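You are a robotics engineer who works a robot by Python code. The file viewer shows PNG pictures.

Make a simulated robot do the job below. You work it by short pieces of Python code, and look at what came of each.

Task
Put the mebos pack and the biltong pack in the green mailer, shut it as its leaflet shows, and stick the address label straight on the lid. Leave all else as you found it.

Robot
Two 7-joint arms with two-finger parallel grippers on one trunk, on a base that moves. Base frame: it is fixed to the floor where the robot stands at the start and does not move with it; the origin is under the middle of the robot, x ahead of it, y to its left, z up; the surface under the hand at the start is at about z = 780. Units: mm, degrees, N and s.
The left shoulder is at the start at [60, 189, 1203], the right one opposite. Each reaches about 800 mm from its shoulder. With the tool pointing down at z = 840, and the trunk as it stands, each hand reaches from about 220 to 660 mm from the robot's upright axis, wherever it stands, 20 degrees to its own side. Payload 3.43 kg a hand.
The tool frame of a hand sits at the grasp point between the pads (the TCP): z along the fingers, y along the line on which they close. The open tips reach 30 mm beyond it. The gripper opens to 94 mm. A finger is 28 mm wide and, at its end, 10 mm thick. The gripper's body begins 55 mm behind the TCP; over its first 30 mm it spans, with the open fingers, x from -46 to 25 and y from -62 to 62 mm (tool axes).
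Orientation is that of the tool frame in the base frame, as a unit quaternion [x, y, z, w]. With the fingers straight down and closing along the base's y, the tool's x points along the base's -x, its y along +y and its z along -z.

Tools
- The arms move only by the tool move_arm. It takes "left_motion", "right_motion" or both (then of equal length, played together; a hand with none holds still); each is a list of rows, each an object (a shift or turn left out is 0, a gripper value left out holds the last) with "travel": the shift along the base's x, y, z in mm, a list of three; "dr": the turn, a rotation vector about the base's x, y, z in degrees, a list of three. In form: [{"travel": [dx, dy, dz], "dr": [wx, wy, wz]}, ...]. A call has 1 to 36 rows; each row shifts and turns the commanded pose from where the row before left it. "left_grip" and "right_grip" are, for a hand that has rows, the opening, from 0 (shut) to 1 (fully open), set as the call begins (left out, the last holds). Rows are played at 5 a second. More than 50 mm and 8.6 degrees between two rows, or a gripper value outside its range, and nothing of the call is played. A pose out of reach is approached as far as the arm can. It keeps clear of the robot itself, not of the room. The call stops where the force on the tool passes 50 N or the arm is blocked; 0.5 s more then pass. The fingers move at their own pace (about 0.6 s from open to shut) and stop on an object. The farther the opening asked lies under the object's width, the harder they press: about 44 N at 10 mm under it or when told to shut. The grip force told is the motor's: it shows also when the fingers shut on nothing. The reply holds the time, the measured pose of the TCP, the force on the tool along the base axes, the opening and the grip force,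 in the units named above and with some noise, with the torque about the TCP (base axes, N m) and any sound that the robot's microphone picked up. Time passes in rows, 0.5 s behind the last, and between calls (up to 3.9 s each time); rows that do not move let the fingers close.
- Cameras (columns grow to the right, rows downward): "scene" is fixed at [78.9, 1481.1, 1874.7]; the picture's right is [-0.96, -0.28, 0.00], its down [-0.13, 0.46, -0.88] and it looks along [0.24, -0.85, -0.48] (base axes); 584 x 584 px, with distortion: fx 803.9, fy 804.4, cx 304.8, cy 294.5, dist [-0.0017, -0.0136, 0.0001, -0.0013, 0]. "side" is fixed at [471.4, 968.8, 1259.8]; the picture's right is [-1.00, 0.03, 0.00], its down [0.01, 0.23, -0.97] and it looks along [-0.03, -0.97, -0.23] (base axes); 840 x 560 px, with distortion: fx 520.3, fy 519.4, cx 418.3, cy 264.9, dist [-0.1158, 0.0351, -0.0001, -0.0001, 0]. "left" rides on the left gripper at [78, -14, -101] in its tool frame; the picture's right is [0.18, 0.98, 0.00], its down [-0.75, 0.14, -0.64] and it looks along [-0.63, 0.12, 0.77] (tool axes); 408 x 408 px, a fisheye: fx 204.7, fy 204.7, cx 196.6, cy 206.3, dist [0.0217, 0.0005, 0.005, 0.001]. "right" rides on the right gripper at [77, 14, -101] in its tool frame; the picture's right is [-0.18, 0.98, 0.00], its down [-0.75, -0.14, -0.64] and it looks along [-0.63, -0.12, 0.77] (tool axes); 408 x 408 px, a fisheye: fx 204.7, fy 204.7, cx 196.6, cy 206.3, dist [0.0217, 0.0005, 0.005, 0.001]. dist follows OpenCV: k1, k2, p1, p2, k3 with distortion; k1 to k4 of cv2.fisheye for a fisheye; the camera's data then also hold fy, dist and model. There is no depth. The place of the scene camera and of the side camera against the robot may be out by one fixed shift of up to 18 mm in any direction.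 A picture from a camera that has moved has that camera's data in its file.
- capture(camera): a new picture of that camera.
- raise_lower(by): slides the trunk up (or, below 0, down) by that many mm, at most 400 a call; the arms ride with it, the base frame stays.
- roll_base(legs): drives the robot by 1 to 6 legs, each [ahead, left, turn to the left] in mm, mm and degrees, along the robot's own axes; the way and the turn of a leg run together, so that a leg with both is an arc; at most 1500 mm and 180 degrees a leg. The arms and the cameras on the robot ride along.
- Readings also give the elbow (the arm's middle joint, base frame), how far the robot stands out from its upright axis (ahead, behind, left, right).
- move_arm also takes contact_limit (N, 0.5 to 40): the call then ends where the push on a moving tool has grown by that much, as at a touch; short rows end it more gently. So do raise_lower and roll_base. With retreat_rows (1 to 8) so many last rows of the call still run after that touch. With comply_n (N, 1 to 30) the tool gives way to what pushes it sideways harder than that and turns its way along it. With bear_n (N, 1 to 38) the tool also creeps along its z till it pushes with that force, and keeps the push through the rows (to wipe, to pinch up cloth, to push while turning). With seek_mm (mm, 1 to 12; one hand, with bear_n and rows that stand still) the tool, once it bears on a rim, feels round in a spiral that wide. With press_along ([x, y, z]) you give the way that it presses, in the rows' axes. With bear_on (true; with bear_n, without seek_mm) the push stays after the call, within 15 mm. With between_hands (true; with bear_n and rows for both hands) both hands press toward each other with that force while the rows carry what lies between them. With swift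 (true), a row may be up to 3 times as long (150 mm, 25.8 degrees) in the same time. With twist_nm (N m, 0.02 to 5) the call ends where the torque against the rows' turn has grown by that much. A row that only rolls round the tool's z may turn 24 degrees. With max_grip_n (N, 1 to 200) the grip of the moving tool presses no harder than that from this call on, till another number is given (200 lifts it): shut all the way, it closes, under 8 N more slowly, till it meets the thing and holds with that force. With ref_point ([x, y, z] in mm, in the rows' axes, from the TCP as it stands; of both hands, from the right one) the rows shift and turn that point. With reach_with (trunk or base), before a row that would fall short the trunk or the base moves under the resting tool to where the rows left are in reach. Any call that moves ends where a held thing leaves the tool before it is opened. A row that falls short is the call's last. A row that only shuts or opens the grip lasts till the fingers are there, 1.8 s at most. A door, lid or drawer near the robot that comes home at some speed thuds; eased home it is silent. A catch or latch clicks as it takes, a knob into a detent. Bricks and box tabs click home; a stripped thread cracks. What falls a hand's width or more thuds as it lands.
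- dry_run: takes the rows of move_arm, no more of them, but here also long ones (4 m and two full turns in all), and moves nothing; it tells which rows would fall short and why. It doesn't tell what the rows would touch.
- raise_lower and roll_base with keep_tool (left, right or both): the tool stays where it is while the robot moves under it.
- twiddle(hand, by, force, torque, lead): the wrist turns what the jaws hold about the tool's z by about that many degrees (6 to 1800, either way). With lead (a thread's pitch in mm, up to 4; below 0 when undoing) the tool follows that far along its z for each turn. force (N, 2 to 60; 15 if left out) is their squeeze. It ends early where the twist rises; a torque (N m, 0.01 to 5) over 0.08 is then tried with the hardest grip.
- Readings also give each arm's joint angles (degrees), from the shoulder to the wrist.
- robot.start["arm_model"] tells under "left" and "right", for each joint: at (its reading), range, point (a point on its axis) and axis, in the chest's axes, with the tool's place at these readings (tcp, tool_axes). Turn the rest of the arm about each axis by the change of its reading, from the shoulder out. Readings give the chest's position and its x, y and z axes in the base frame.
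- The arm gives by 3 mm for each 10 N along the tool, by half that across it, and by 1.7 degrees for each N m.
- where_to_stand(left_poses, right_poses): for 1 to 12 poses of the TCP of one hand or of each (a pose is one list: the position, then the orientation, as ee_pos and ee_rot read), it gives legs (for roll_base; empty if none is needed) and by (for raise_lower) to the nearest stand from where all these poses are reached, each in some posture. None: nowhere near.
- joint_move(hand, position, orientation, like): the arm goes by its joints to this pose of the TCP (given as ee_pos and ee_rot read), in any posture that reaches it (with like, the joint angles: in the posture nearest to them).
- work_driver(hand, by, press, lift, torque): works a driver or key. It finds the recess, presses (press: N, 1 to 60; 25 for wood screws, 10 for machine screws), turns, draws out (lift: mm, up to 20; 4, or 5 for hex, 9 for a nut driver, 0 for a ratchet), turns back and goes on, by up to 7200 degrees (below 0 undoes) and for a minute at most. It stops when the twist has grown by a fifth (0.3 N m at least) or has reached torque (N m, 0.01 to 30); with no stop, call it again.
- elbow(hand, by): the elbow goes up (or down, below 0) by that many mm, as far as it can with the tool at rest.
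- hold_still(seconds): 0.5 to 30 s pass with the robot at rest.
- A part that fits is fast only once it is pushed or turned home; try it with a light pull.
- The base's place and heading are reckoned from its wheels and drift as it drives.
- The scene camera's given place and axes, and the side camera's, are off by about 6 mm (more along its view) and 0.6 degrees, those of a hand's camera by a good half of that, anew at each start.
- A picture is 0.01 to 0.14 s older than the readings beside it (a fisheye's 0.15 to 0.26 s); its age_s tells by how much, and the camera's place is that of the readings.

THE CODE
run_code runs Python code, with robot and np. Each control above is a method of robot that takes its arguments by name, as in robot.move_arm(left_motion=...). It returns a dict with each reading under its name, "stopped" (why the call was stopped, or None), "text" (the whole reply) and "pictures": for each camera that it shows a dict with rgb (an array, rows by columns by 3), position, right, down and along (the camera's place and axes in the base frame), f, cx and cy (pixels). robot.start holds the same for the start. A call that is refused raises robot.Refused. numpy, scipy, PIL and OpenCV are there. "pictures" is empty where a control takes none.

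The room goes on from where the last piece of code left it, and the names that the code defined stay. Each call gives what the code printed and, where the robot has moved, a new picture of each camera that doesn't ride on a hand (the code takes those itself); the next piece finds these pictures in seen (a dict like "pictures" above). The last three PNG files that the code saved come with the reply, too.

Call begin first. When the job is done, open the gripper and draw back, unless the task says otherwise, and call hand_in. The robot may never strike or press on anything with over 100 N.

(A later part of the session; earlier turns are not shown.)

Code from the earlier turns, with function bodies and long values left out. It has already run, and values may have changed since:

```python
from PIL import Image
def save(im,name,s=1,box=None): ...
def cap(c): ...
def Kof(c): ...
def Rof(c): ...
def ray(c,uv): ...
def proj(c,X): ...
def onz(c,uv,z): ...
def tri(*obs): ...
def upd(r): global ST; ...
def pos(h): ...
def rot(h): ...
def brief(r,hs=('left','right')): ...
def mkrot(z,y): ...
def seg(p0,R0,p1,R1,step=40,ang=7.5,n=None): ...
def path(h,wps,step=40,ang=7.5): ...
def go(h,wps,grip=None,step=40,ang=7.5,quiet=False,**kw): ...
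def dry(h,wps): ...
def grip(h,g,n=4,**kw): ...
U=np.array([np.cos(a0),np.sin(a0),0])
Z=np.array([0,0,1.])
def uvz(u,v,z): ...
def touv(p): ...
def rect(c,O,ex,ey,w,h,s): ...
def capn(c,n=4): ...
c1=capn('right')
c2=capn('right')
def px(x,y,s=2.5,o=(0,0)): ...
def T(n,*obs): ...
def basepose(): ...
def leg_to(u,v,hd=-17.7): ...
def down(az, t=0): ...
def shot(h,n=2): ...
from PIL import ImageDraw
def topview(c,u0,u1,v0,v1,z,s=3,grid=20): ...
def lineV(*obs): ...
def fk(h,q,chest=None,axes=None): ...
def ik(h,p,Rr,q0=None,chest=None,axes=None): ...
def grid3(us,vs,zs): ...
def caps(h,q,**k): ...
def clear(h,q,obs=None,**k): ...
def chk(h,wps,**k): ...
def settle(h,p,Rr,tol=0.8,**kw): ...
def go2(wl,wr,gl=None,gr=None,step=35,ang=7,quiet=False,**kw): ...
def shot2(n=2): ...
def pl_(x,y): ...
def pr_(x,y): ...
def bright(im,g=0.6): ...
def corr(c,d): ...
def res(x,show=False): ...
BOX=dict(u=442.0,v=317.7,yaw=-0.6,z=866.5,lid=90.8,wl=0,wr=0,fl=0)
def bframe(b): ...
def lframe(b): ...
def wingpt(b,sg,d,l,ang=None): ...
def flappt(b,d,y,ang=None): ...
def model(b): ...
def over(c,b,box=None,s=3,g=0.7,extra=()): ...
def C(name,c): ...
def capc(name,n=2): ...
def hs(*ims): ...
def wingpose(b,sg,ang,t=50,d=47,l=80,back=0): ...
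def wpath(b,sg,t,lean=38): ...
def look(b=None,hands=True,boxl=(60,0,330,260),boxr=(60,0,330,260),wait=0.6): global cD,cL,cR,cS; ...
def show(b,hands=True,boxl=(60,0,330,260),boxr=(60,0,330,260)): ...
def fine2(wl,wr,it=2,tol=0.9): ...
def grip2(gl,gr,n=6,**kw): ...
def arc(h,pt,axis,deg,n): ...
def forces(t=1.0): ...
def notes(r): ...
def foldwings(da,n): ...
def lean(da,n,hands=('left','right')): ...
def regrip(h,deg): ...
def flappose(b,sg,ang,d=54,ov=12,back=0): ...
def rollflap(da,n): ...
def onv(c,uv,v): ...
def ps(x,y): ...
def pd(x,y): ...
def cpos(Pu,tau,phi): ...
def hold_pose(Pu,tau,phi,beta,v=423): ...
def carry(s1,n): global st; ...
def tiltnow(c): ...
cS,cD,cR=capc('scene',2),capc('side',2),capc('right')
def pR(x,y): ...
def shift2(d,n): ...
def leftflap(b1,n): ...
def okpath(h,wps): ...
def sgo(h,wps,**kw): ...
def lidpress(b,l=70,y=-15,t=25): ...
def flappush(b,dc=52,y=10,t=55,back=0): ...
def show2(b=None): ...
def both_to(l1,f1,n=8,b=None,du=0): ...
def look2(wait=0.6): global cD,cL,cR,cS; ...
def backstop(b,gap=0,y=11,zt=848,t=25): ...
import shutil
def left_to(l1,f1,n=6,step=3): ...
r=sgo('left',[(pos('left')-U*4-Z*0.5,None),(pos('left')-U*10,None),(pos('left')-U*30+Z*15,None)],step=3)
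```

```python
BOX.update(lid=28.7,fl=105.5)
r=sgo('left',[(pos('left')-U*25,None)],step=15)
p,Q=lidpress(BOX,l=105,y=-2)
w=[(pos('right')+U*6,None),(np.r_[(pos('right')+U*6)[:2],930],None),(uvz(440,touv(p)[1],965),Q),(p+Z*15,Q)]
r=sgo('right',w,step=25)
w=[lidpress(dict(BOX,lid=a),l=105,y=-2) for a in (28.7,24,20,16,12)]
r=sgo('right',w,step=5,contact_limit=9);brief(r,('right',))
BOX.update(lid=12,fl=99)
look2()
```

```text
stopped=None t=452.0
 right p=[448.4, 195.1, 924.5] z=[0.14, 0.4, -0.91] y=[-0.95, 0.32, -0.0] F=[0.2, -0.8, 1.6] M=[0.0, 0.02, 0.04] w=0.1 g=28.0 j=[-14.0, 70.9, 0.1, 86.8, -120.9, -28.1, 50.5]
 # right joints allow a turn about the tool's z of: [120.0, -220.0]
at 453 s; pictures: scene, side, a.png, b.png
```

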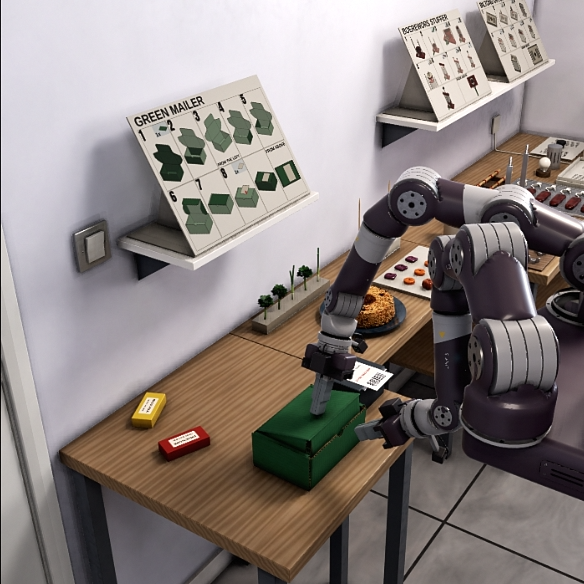

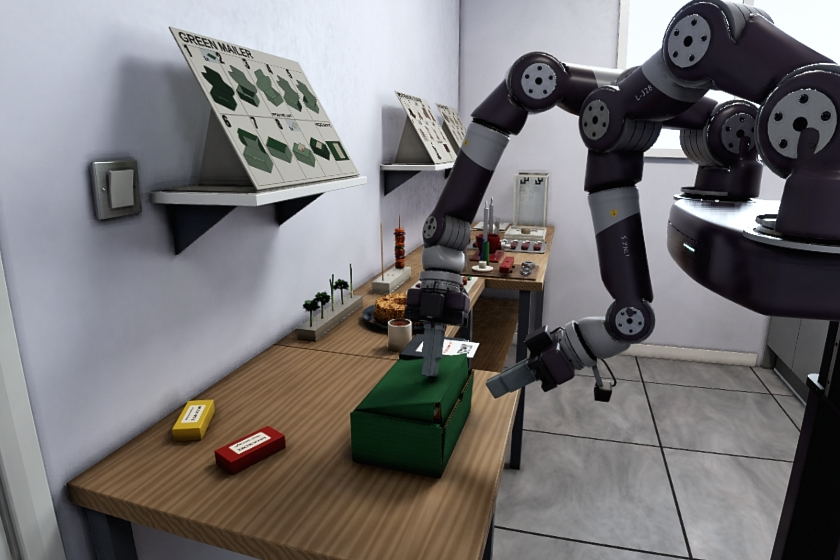

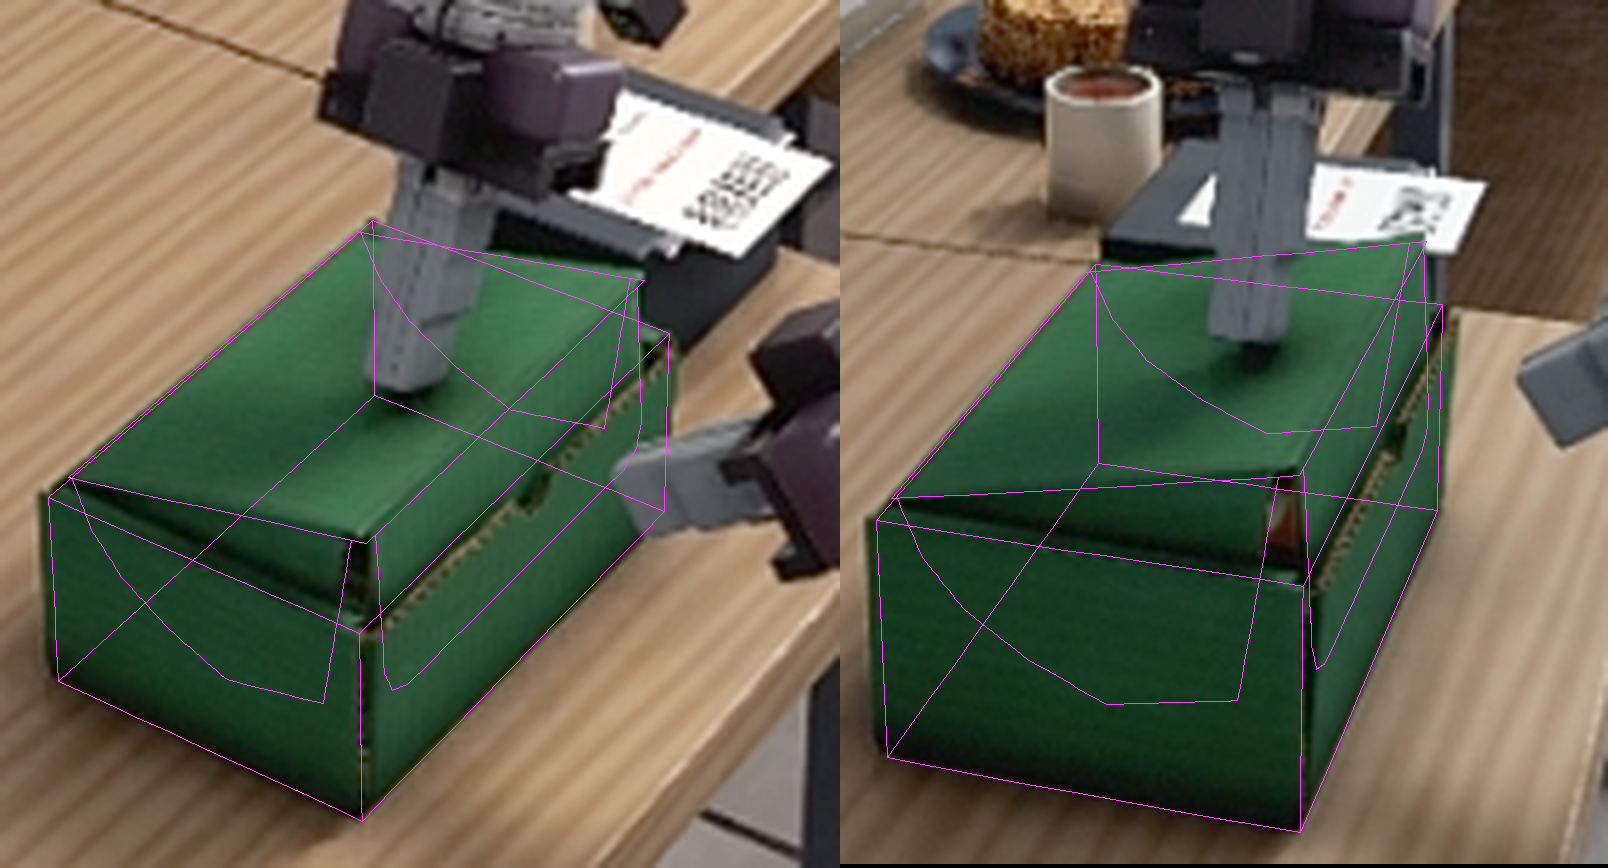

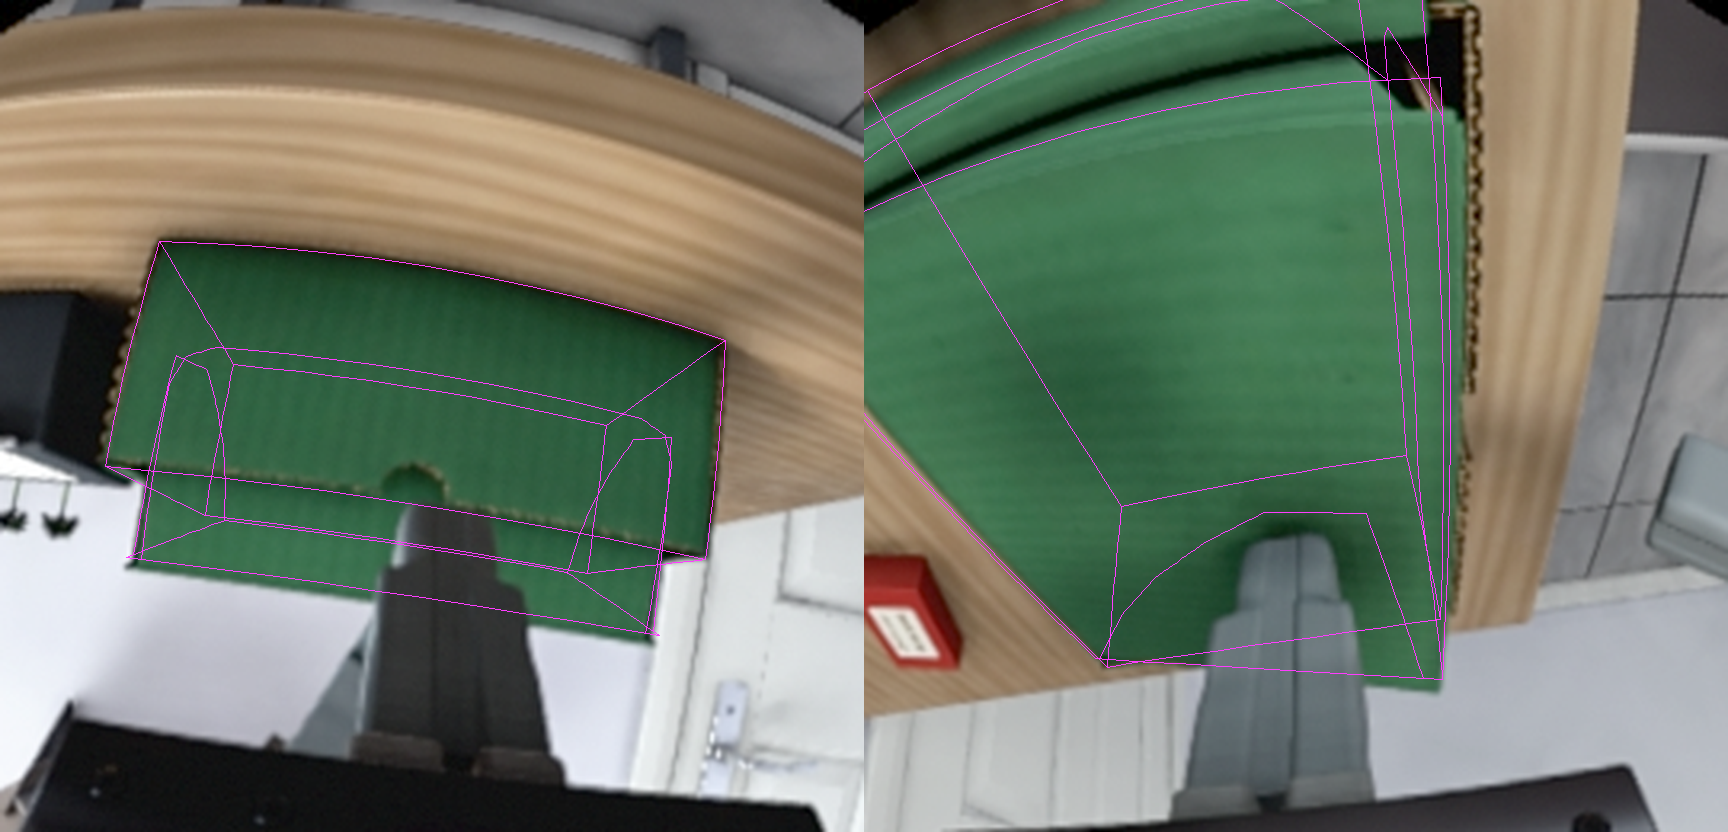

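```python
w=[lidpress(dict(BOX,lid=a),l=105,y=-2) for a in (9,6,3,1.5,0,-1,-2,-3,-4)]
r=sgo('right',w,step=3,contact_limit=8);print(r['text']);brief(r,('right',))
print(touv(pos('right')),touv(lidpress(dict(BOX,lid=0),l=105,y=-2)[0]))
BOX.update(lid=0,fl=90)
look2()
```

```text
clock: 455.6
left_ee_pos: [334.6, 242.7, 903.5]
left_ee_rot: [0.148, 0.874, -0.078, 0.456]
left_force: [0.6, -0.1, 0.0]
left_moment: [0.01, 0.01, 0.02]
left_gripper_width: 0.1
left_gripper_force: 30.1
left_joint angles: [-49.7, 55.7, 51.1, 91.0, 41.4, -67.8, 14.4]
left_elbow: [195.1, 254.0, 1286.9]
right_ee_pos: [443.0, 191.0, 896.1]
right_ee_rot: [-0.572, 0.79, 0.129, 0.177]
right_force: [0.9, 0.3, 7.5]
right_moment: [0.04, -0.06, 0.01]
right_gripper_width: 0.1
right_gripper_force: 27.3
right_joint angles: [-13.3, 75.2, 1.1, 83.1, -118.3, -28.2, 46.5]
right_elbow: [288.3, 119.5, 1324.9]
right joints allow a turn about the tool's z of: [120.0, -240.0]
trunk travel left (down, up): [-851.0, 139.0]
robot x, y, heading: [-23.4, 344.4, -17.8]
stands out: [547.0, 264.0, 281.0, 268.0]
chest position: [-24.3, 342.5, 1276.5]
chest axes: [[0.9518, -0.3066, -0.001], [0.3066, 0.9518, 0.0004], [0.0008, -0.0007, 1.0]]
stopped=None t=455.6
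 right p=[443.0, 191.0, 896.1] z=[0.13, 0.41, -0.9] y=[-0.95, 0.31, 0.0] F=[0.9, 0.3, 7.5] M=[0.04, -0.06, 0.01] w=0.1 g=27.3 j=[-13.3, 75.2, 1.1, 83.1, -118.3, -28.2, 46.5]
 # right joints allow a turn about the tool's z of: [120.0, -240.0]
[364.  316.6 896.1] [365.  319.4 900.9]
at 456 s; pictures: scene, side, a.png, b.png
```

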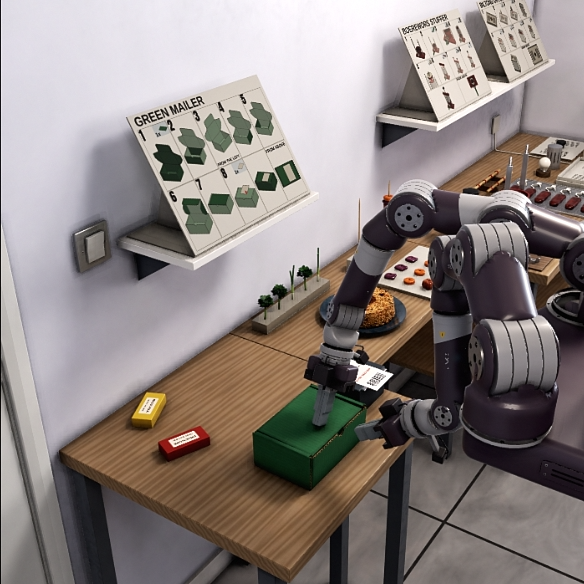

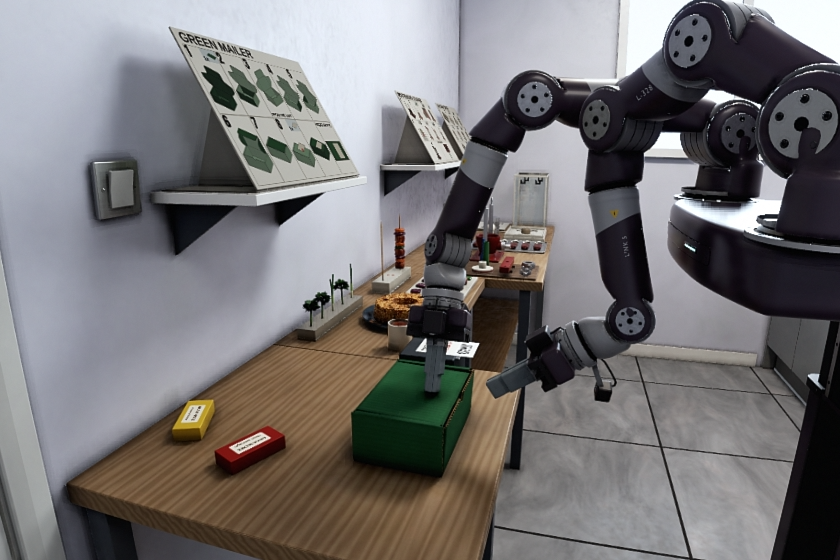

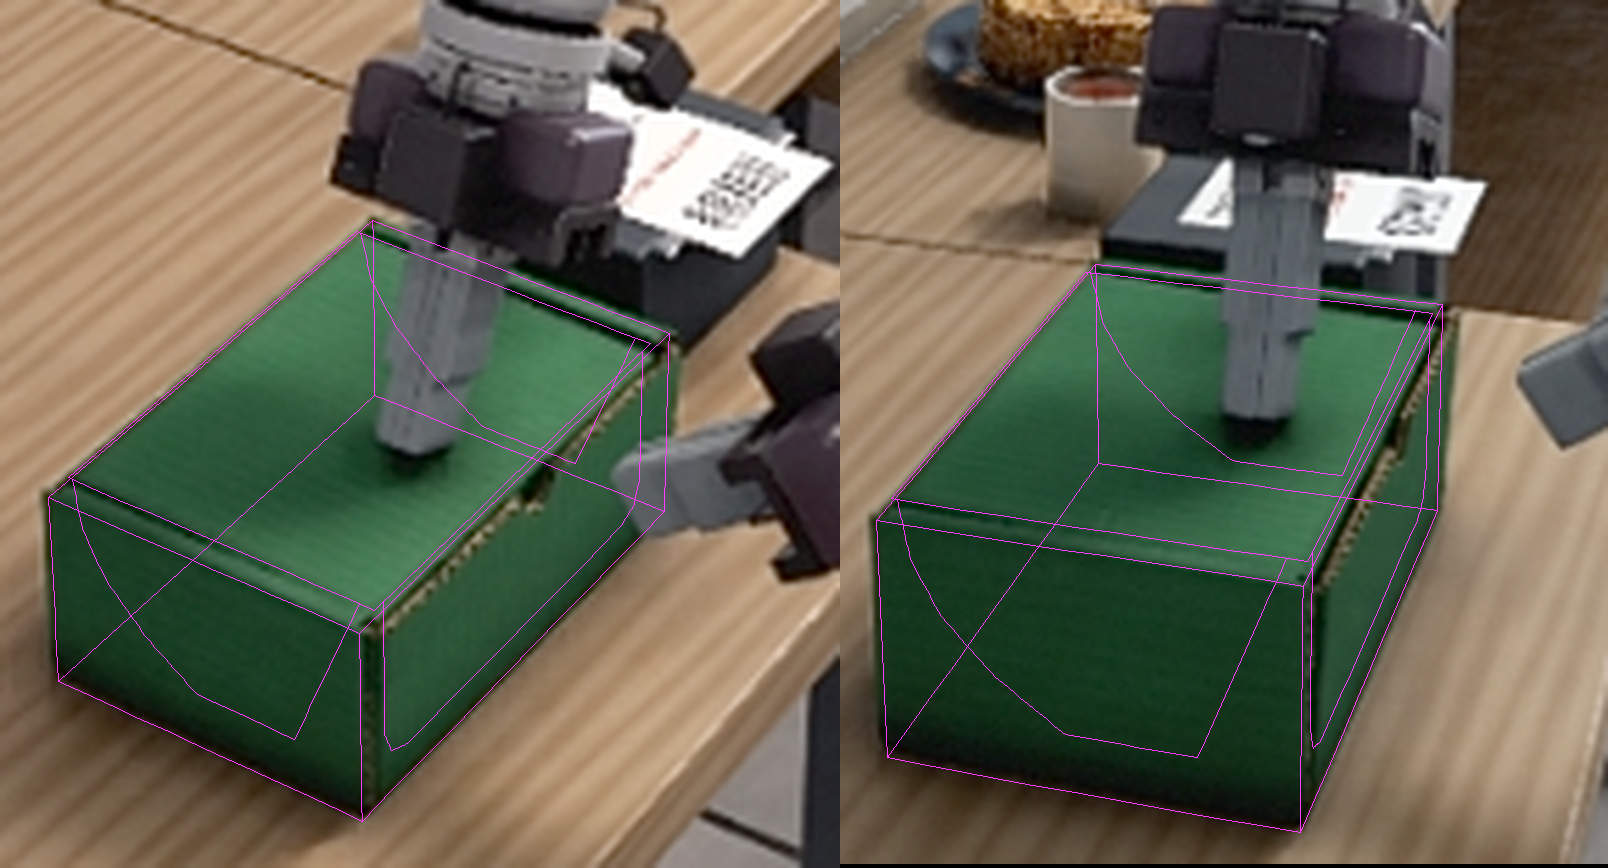

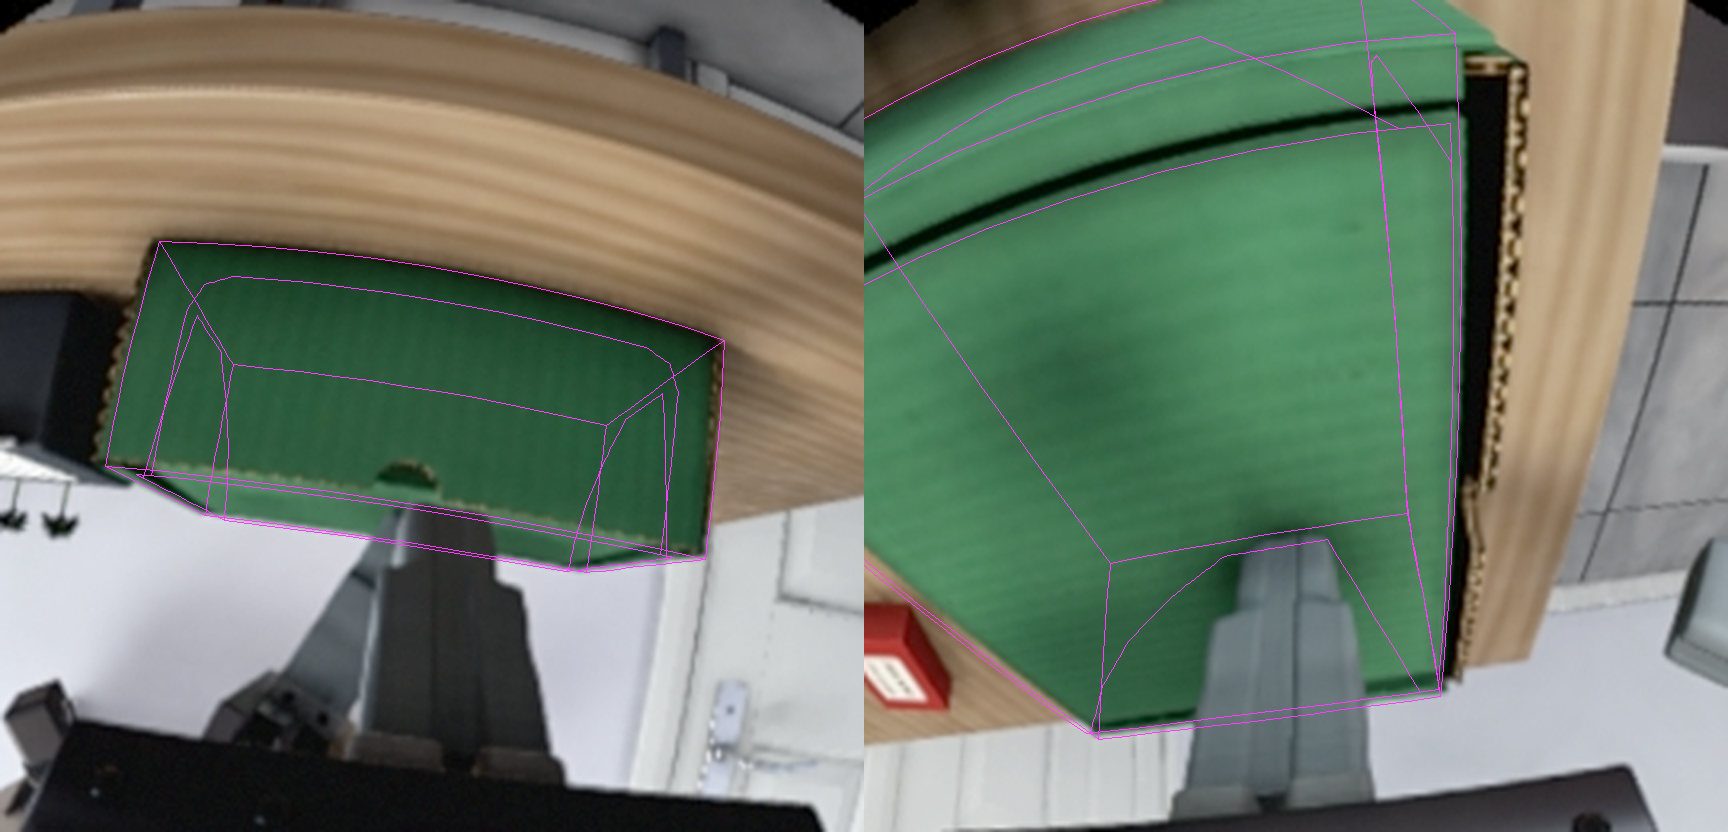

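```python
Q=rot('left');x,_,z=Q.as_matrix().T
O,eu,ev=bframe(BOX)
def wallpose(d,y=0,zc=846):
    c=O-eu*d+ev*y;c[2]=zc
    return c-30*z+12*x
r=sgo('left',[(wallpose(150),None)],step=15)
r=sgo('left',[(wallpose(131),None)],step=2,contact_limit=5);brief(r)
print('d=',-(pos('left')+30*z-12*x-O)@eu)
look2()
```

```text
stopped=stopped in row 7 (left hand): the force on the tool changed by as much as was asked; the commanded pose now lies on the row's line, as far along as the tool got t=459.3
 left p=[371.6, 217.2, 852.6] z=[0.77, -0.27, -0.57] y=[0.33, 0.94, -0.0] F=[-0.3, -0.8, 0.5] M=[0.0, 0.0, -0.03] w=0.1 g=29.3 j=[-44.0, 67.9, 45.7, 77.4, 38.3, -63.5, 8.4]
 # left joints allow a turn about the tool's z of: [180.0, -170.0]
 # stopped in row 7 (left hand): the force on the tool changed by as much as was asked; the commanded pose now lies on the row's line, as far along as the tool got
stopped=stopped in row 7 (left hand): the force on the tool changed by as much as was asked; the commanded pose now lies on the row's line, as far along as the tool got t=459.3
 left p=[371.6, 217.2, 852.6] z=[0.77, -0.27, -0.57] y=[0.33, 0.94, -0.0] F=[-0.3, -0.8, 0.5] M=[0.0, 0.0, -0.03] w=0.1 g=29.3 j=[-44.0, 67.9, 45.7, 77.4, 38.3, -63.5, 8.4]
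 right p=[444.7, 191.9, 894.3] z=[0.13, 0.41, -0.9] y=[-0.95, 0.31, 0.0] F=[0.7, -0.1, 3.2] M=[0.0, -0.05, -0.01] w=0.1 g=27.9 j=[-13.3, 75.2, 1.0, 83.1, -118.7, -28.2, 46.9]
 # left joints allow a turn about the tool's z of: [180.0, -170.0]
 # stopped in row 7 (left hand): the force on the tool changed by as much as was asked; the commanded pose now lies on the row's line, as far along as the tool got
d= 141.0319351197804
at 460 s; pictures: scene, side, a.png, b.png
```

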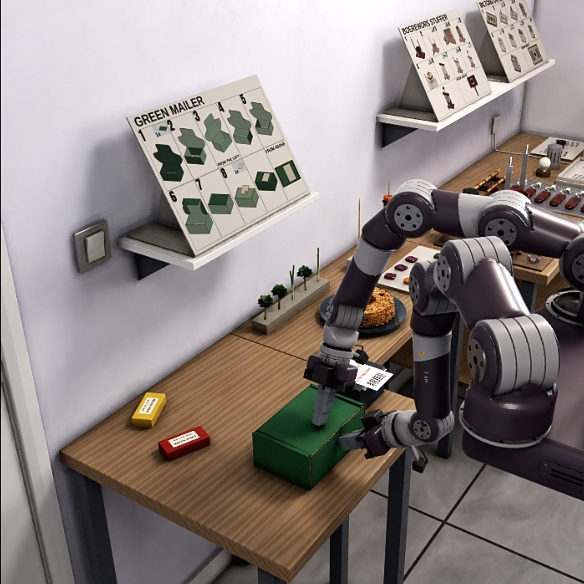

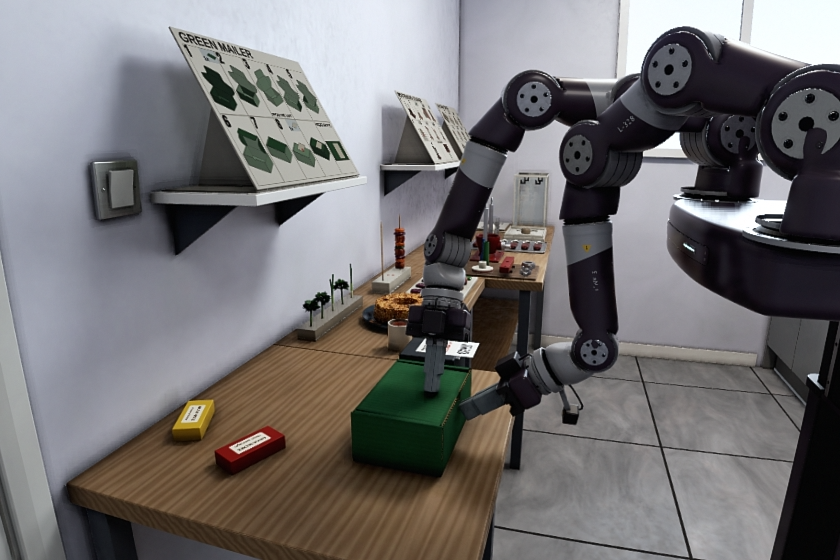

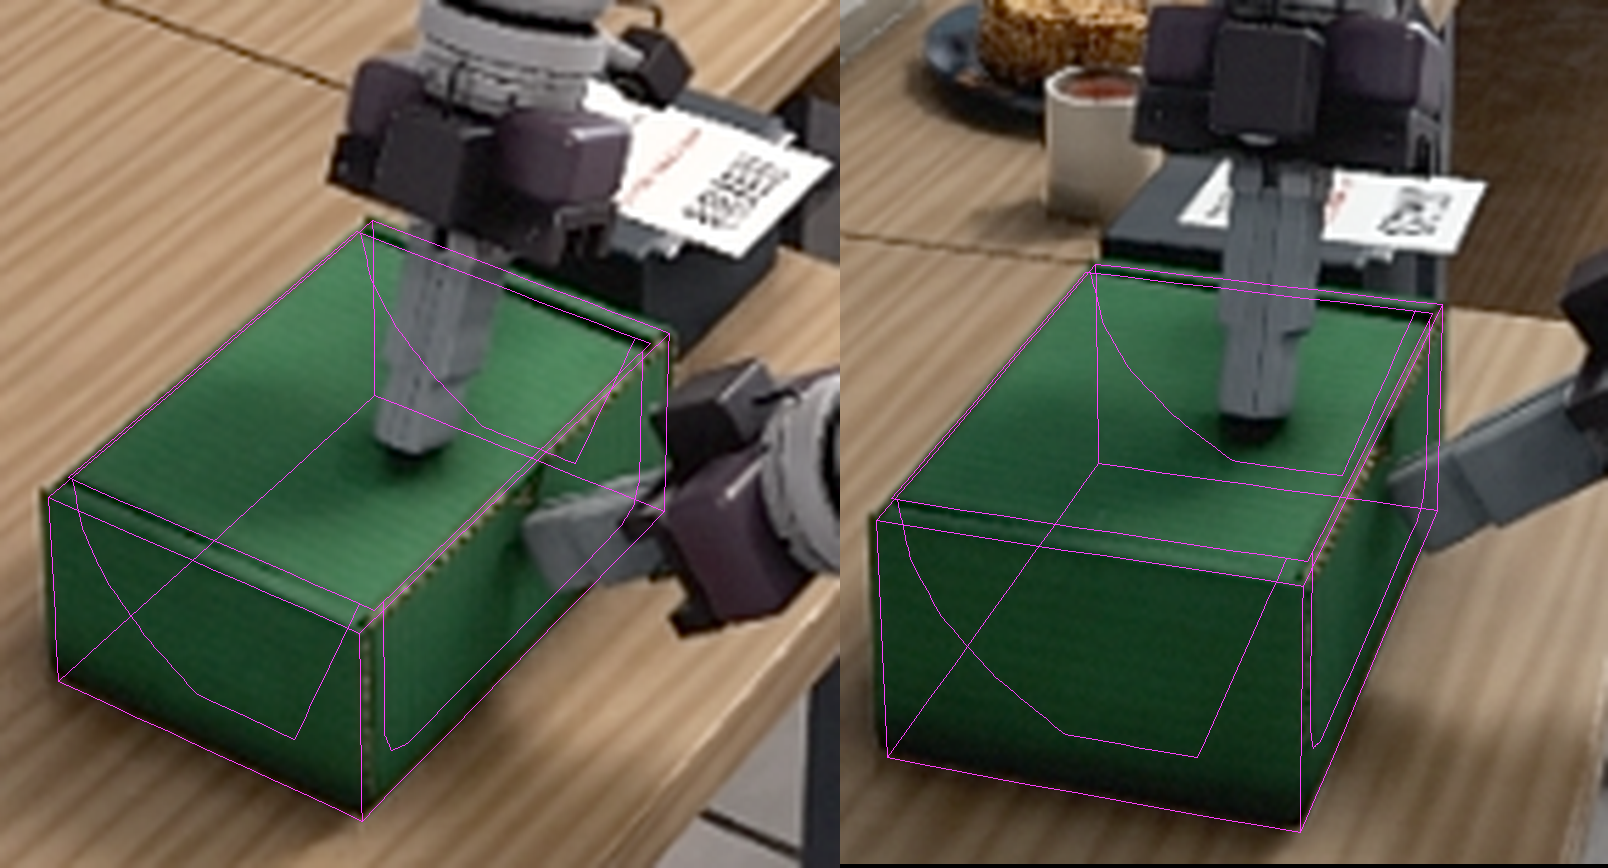

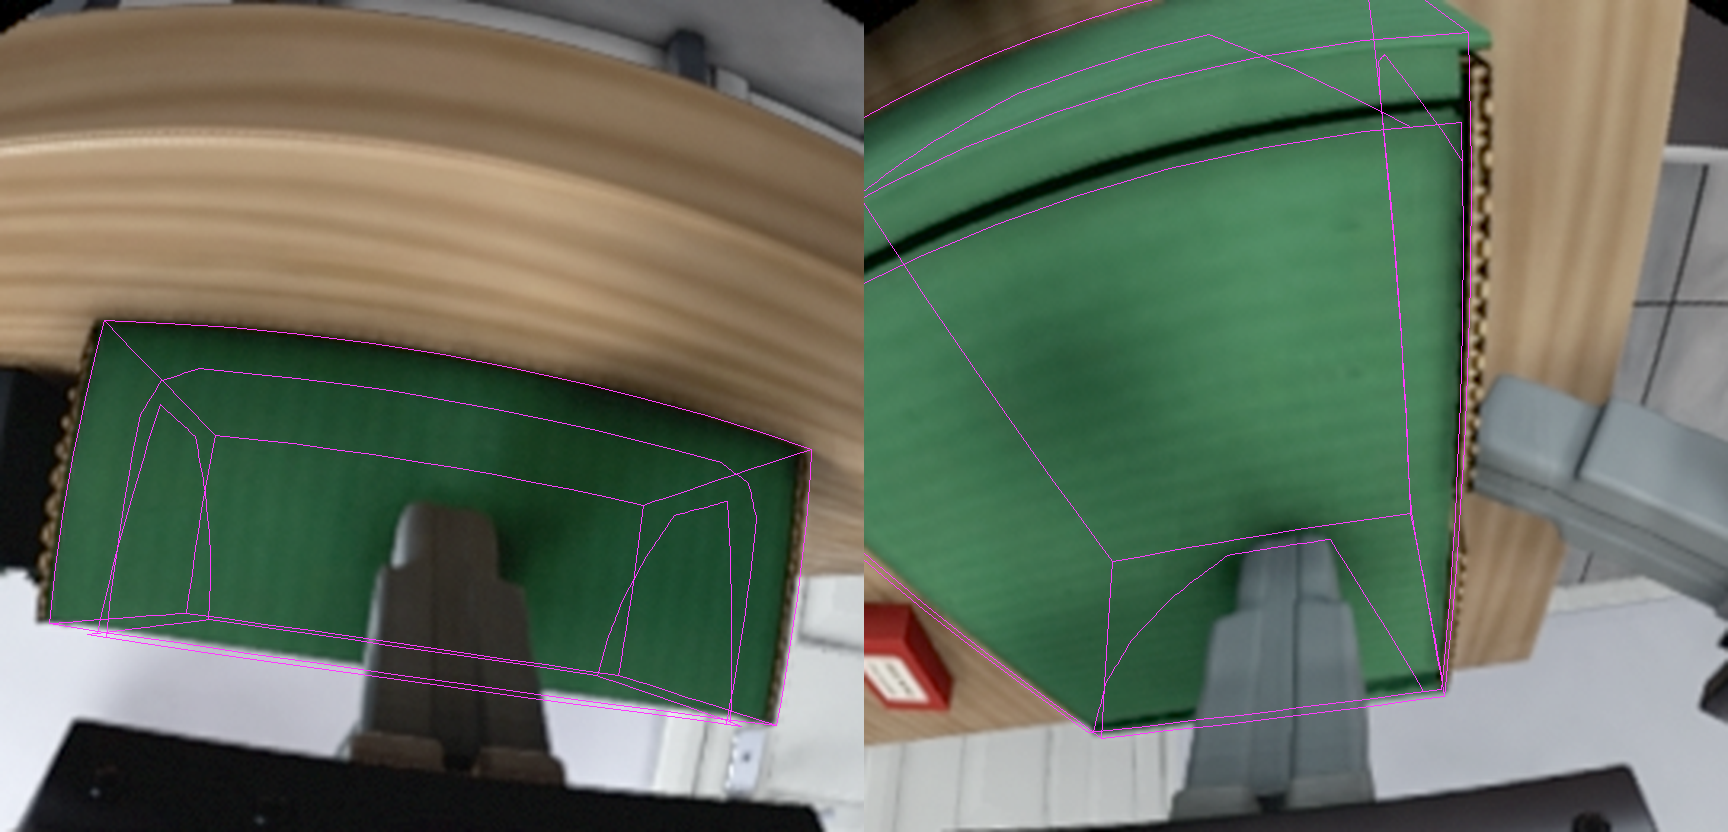

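```python
r=sgo('left',[(pos('left')-U*10,None),(pos('left')-U*50+Z*30,None)],step=10)
r=sgo('right',[(pos('right')+Z*6,None),(pos('right')+Z*40,None)],step=6)
look2(2.0)
save(hs(over(cS,None,(245,345,395,500),5.6),over(cD,None,(345,305,505,485),4.8)),'c.png')
```

```text
at 465 s; pictures: scene, side, a.png, b.png, c.png
```

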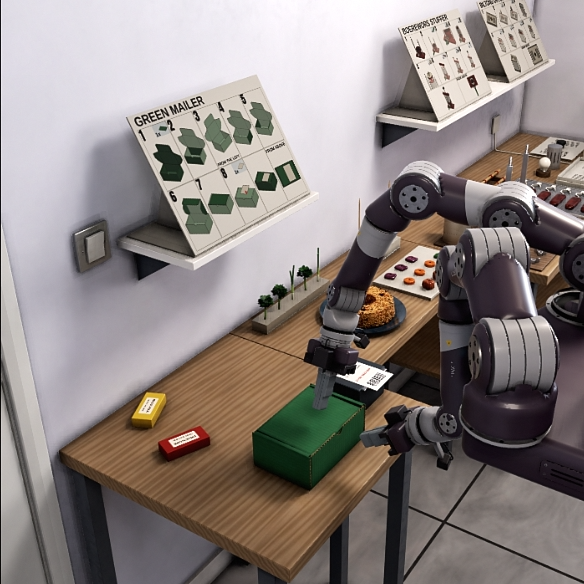

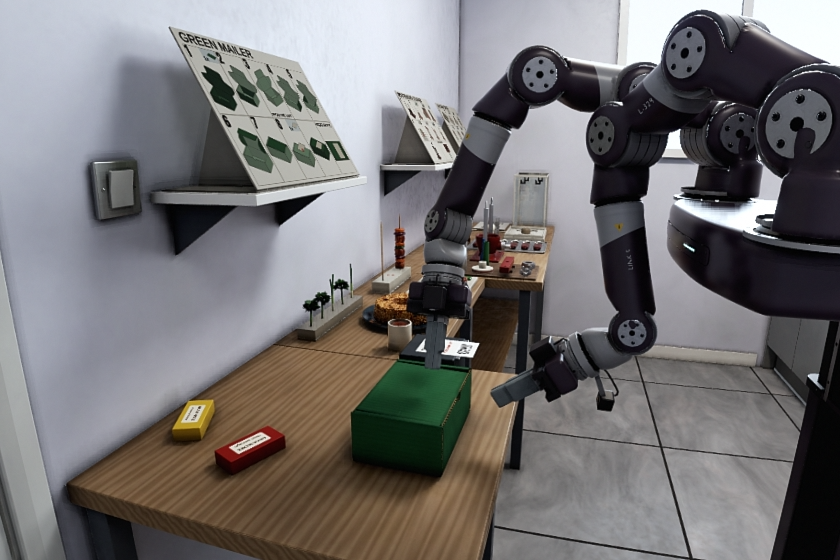

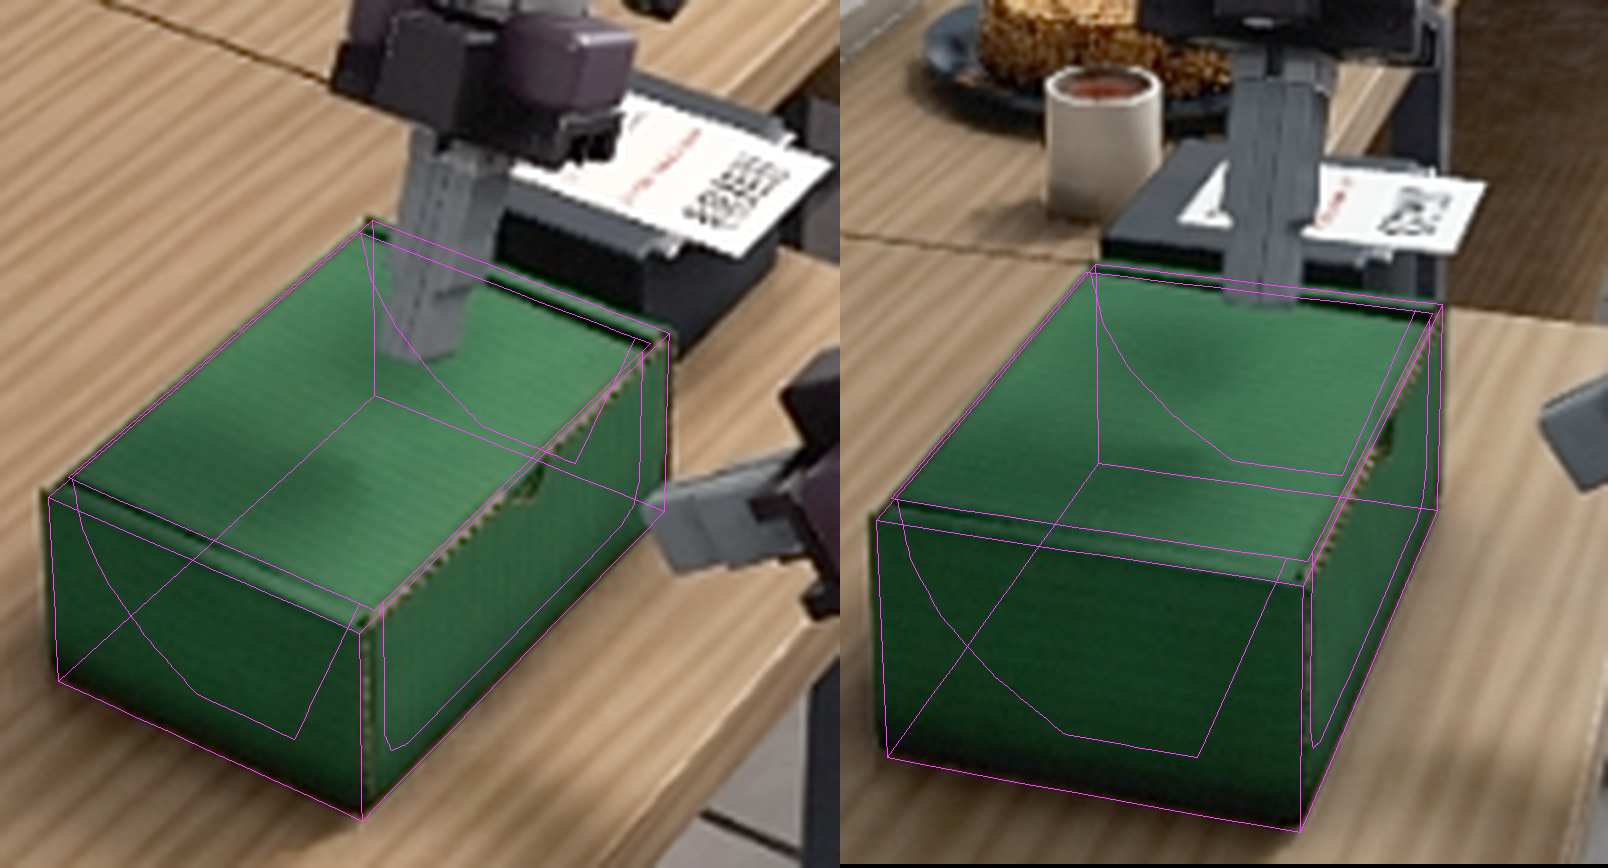

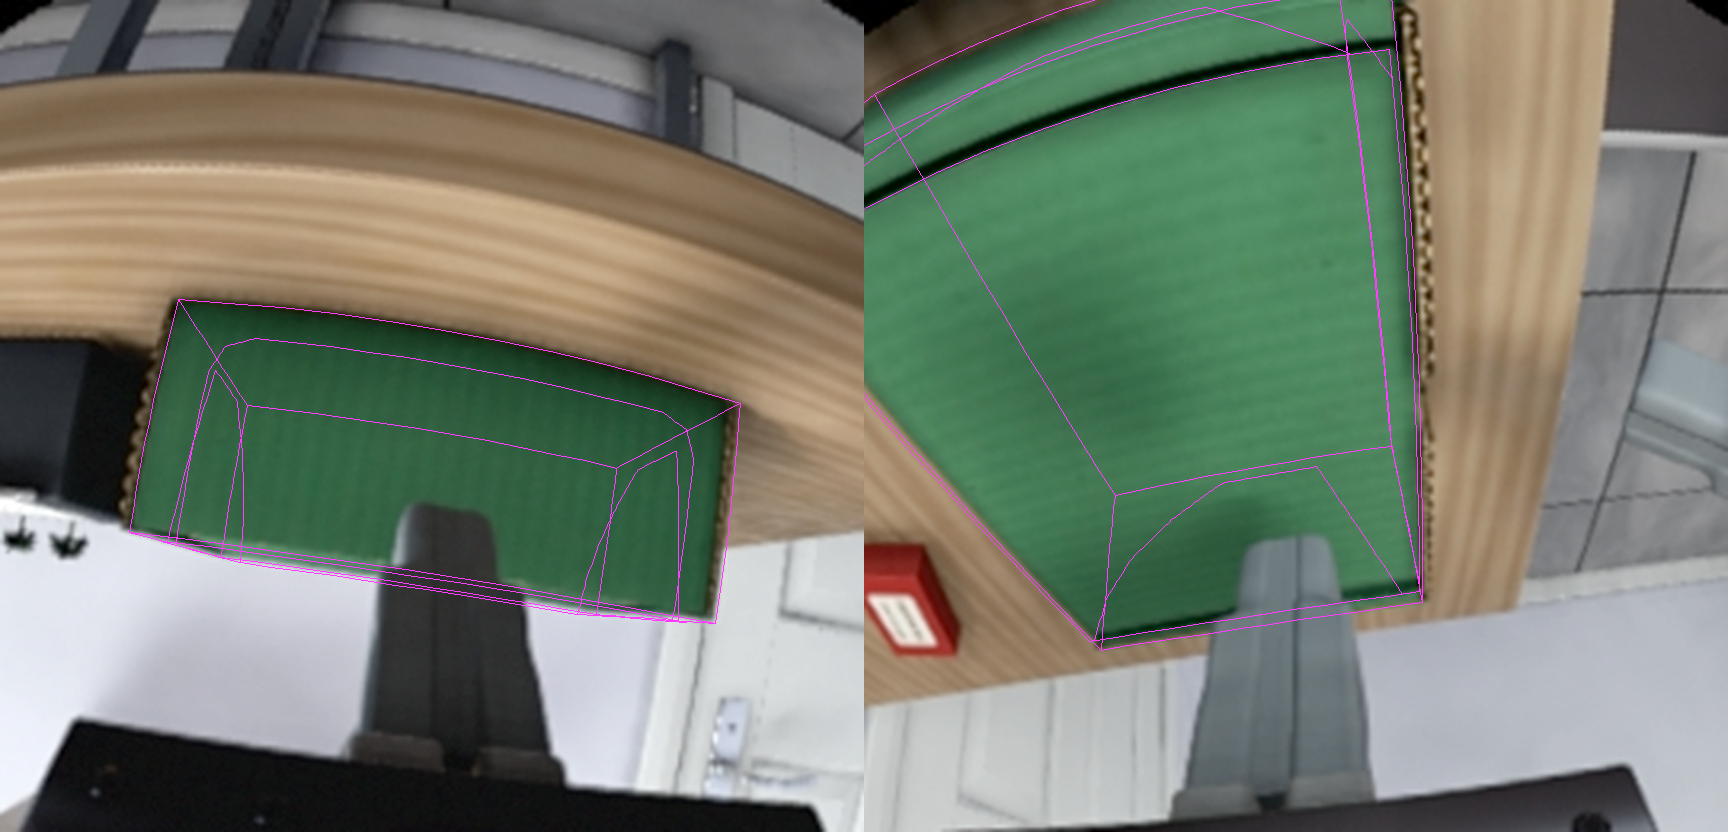

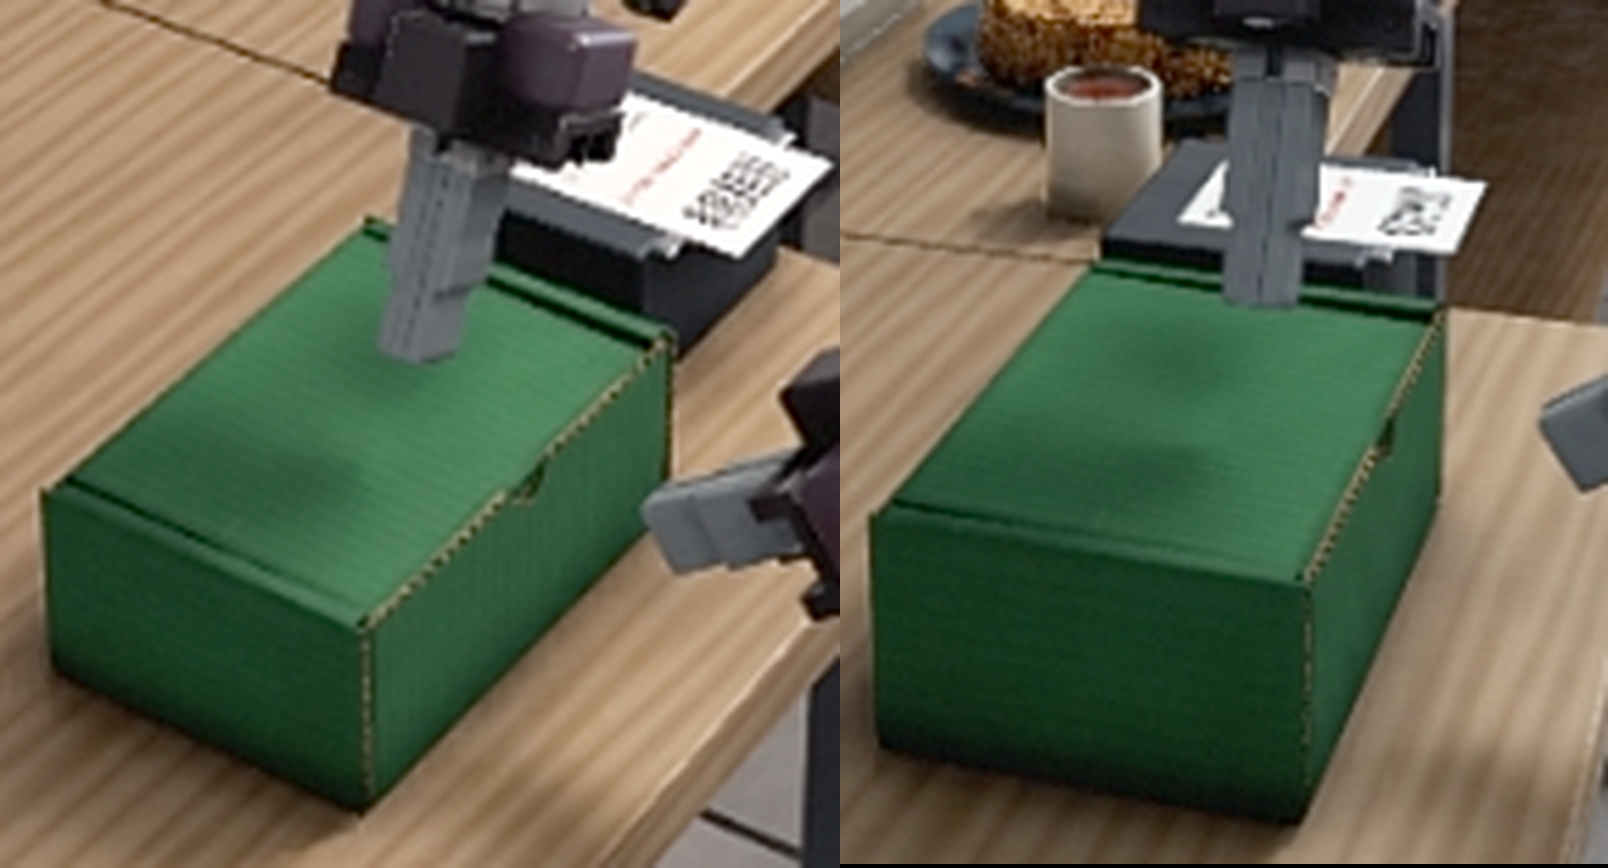

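```python
names=['c1','c2','l1','r1','l2','r2','l3','l4','l5','l6','l7','l8','l9','l10','A1','B1']
ims=[]
for n in names:
    I=Image.fromarray(globals()[n]['rgb']).resize((300,300));ImageDraw.Draw(I).text((5,5),n,fill='red');ims.append(np.array(I))
save(np.vstack([np.hstack(ims[i:i+4]) for i in range(0,16,4)]),'a.png')
```

```text
at 465 s; pictures: a.png
```

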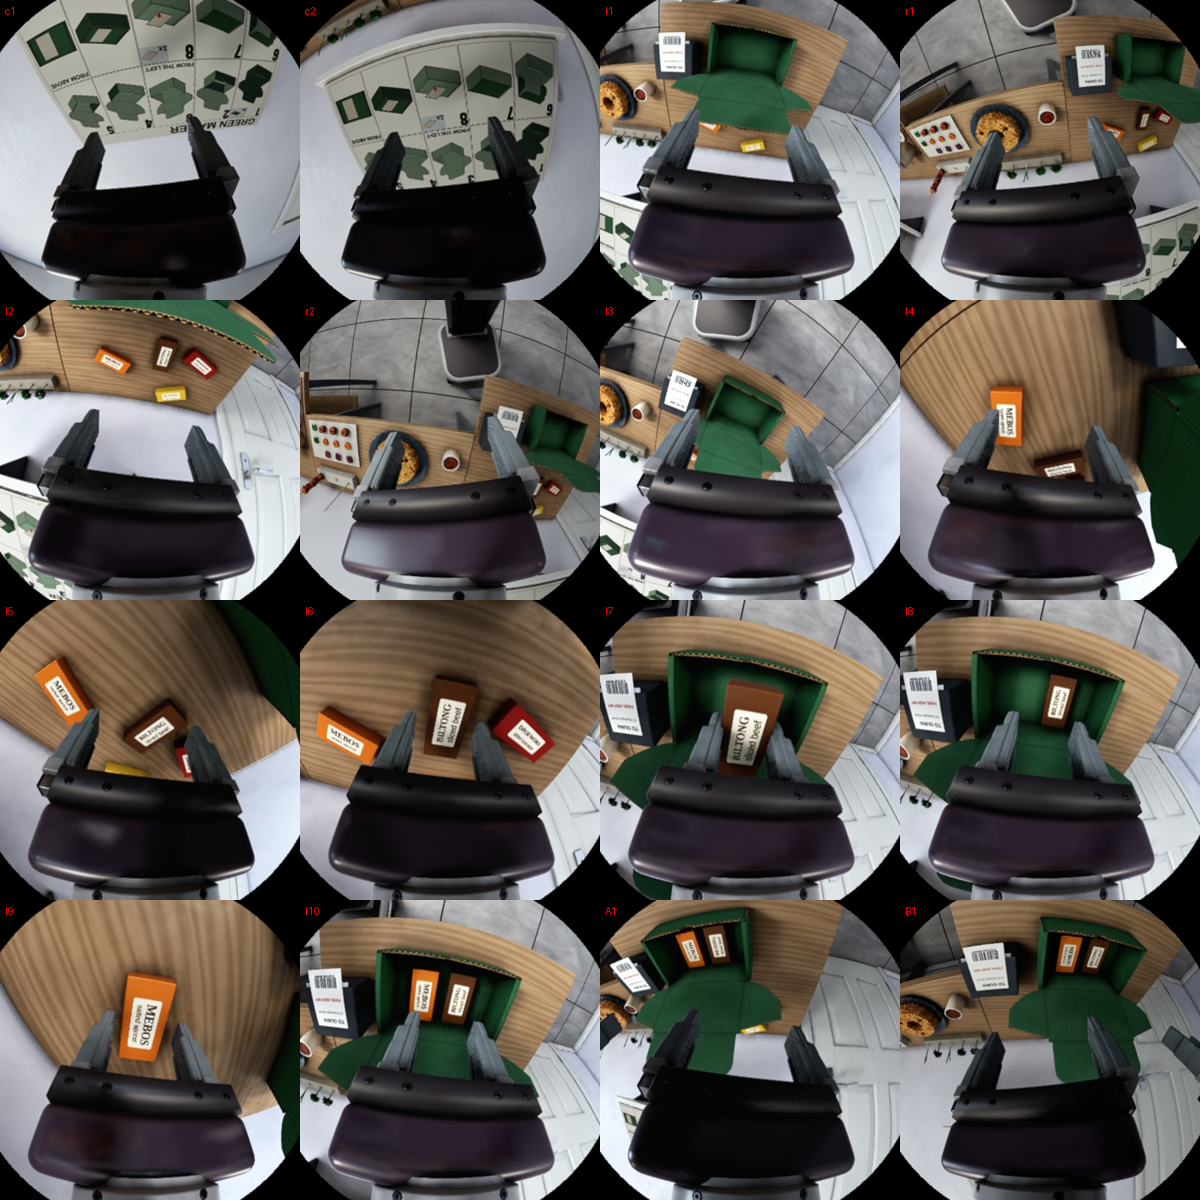

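```python
def crop(c,box,s,g=0.55,rot180=True):
    I=Image.fromarray(bright(c['rgb'],g)).crop(box);I=I.resize((int(I.width*s),int(I.height*s)),Image.LANCZOS)
    return np.array(I.rotate(180) if rot180 else I)
save(crop(c2,(30,60,300,200),6.5),'a.png');save(crop(c1,(20,0,290,130),6.5),'b.png')
```

```text
at 465 s; pictures: a.png, b.png
```

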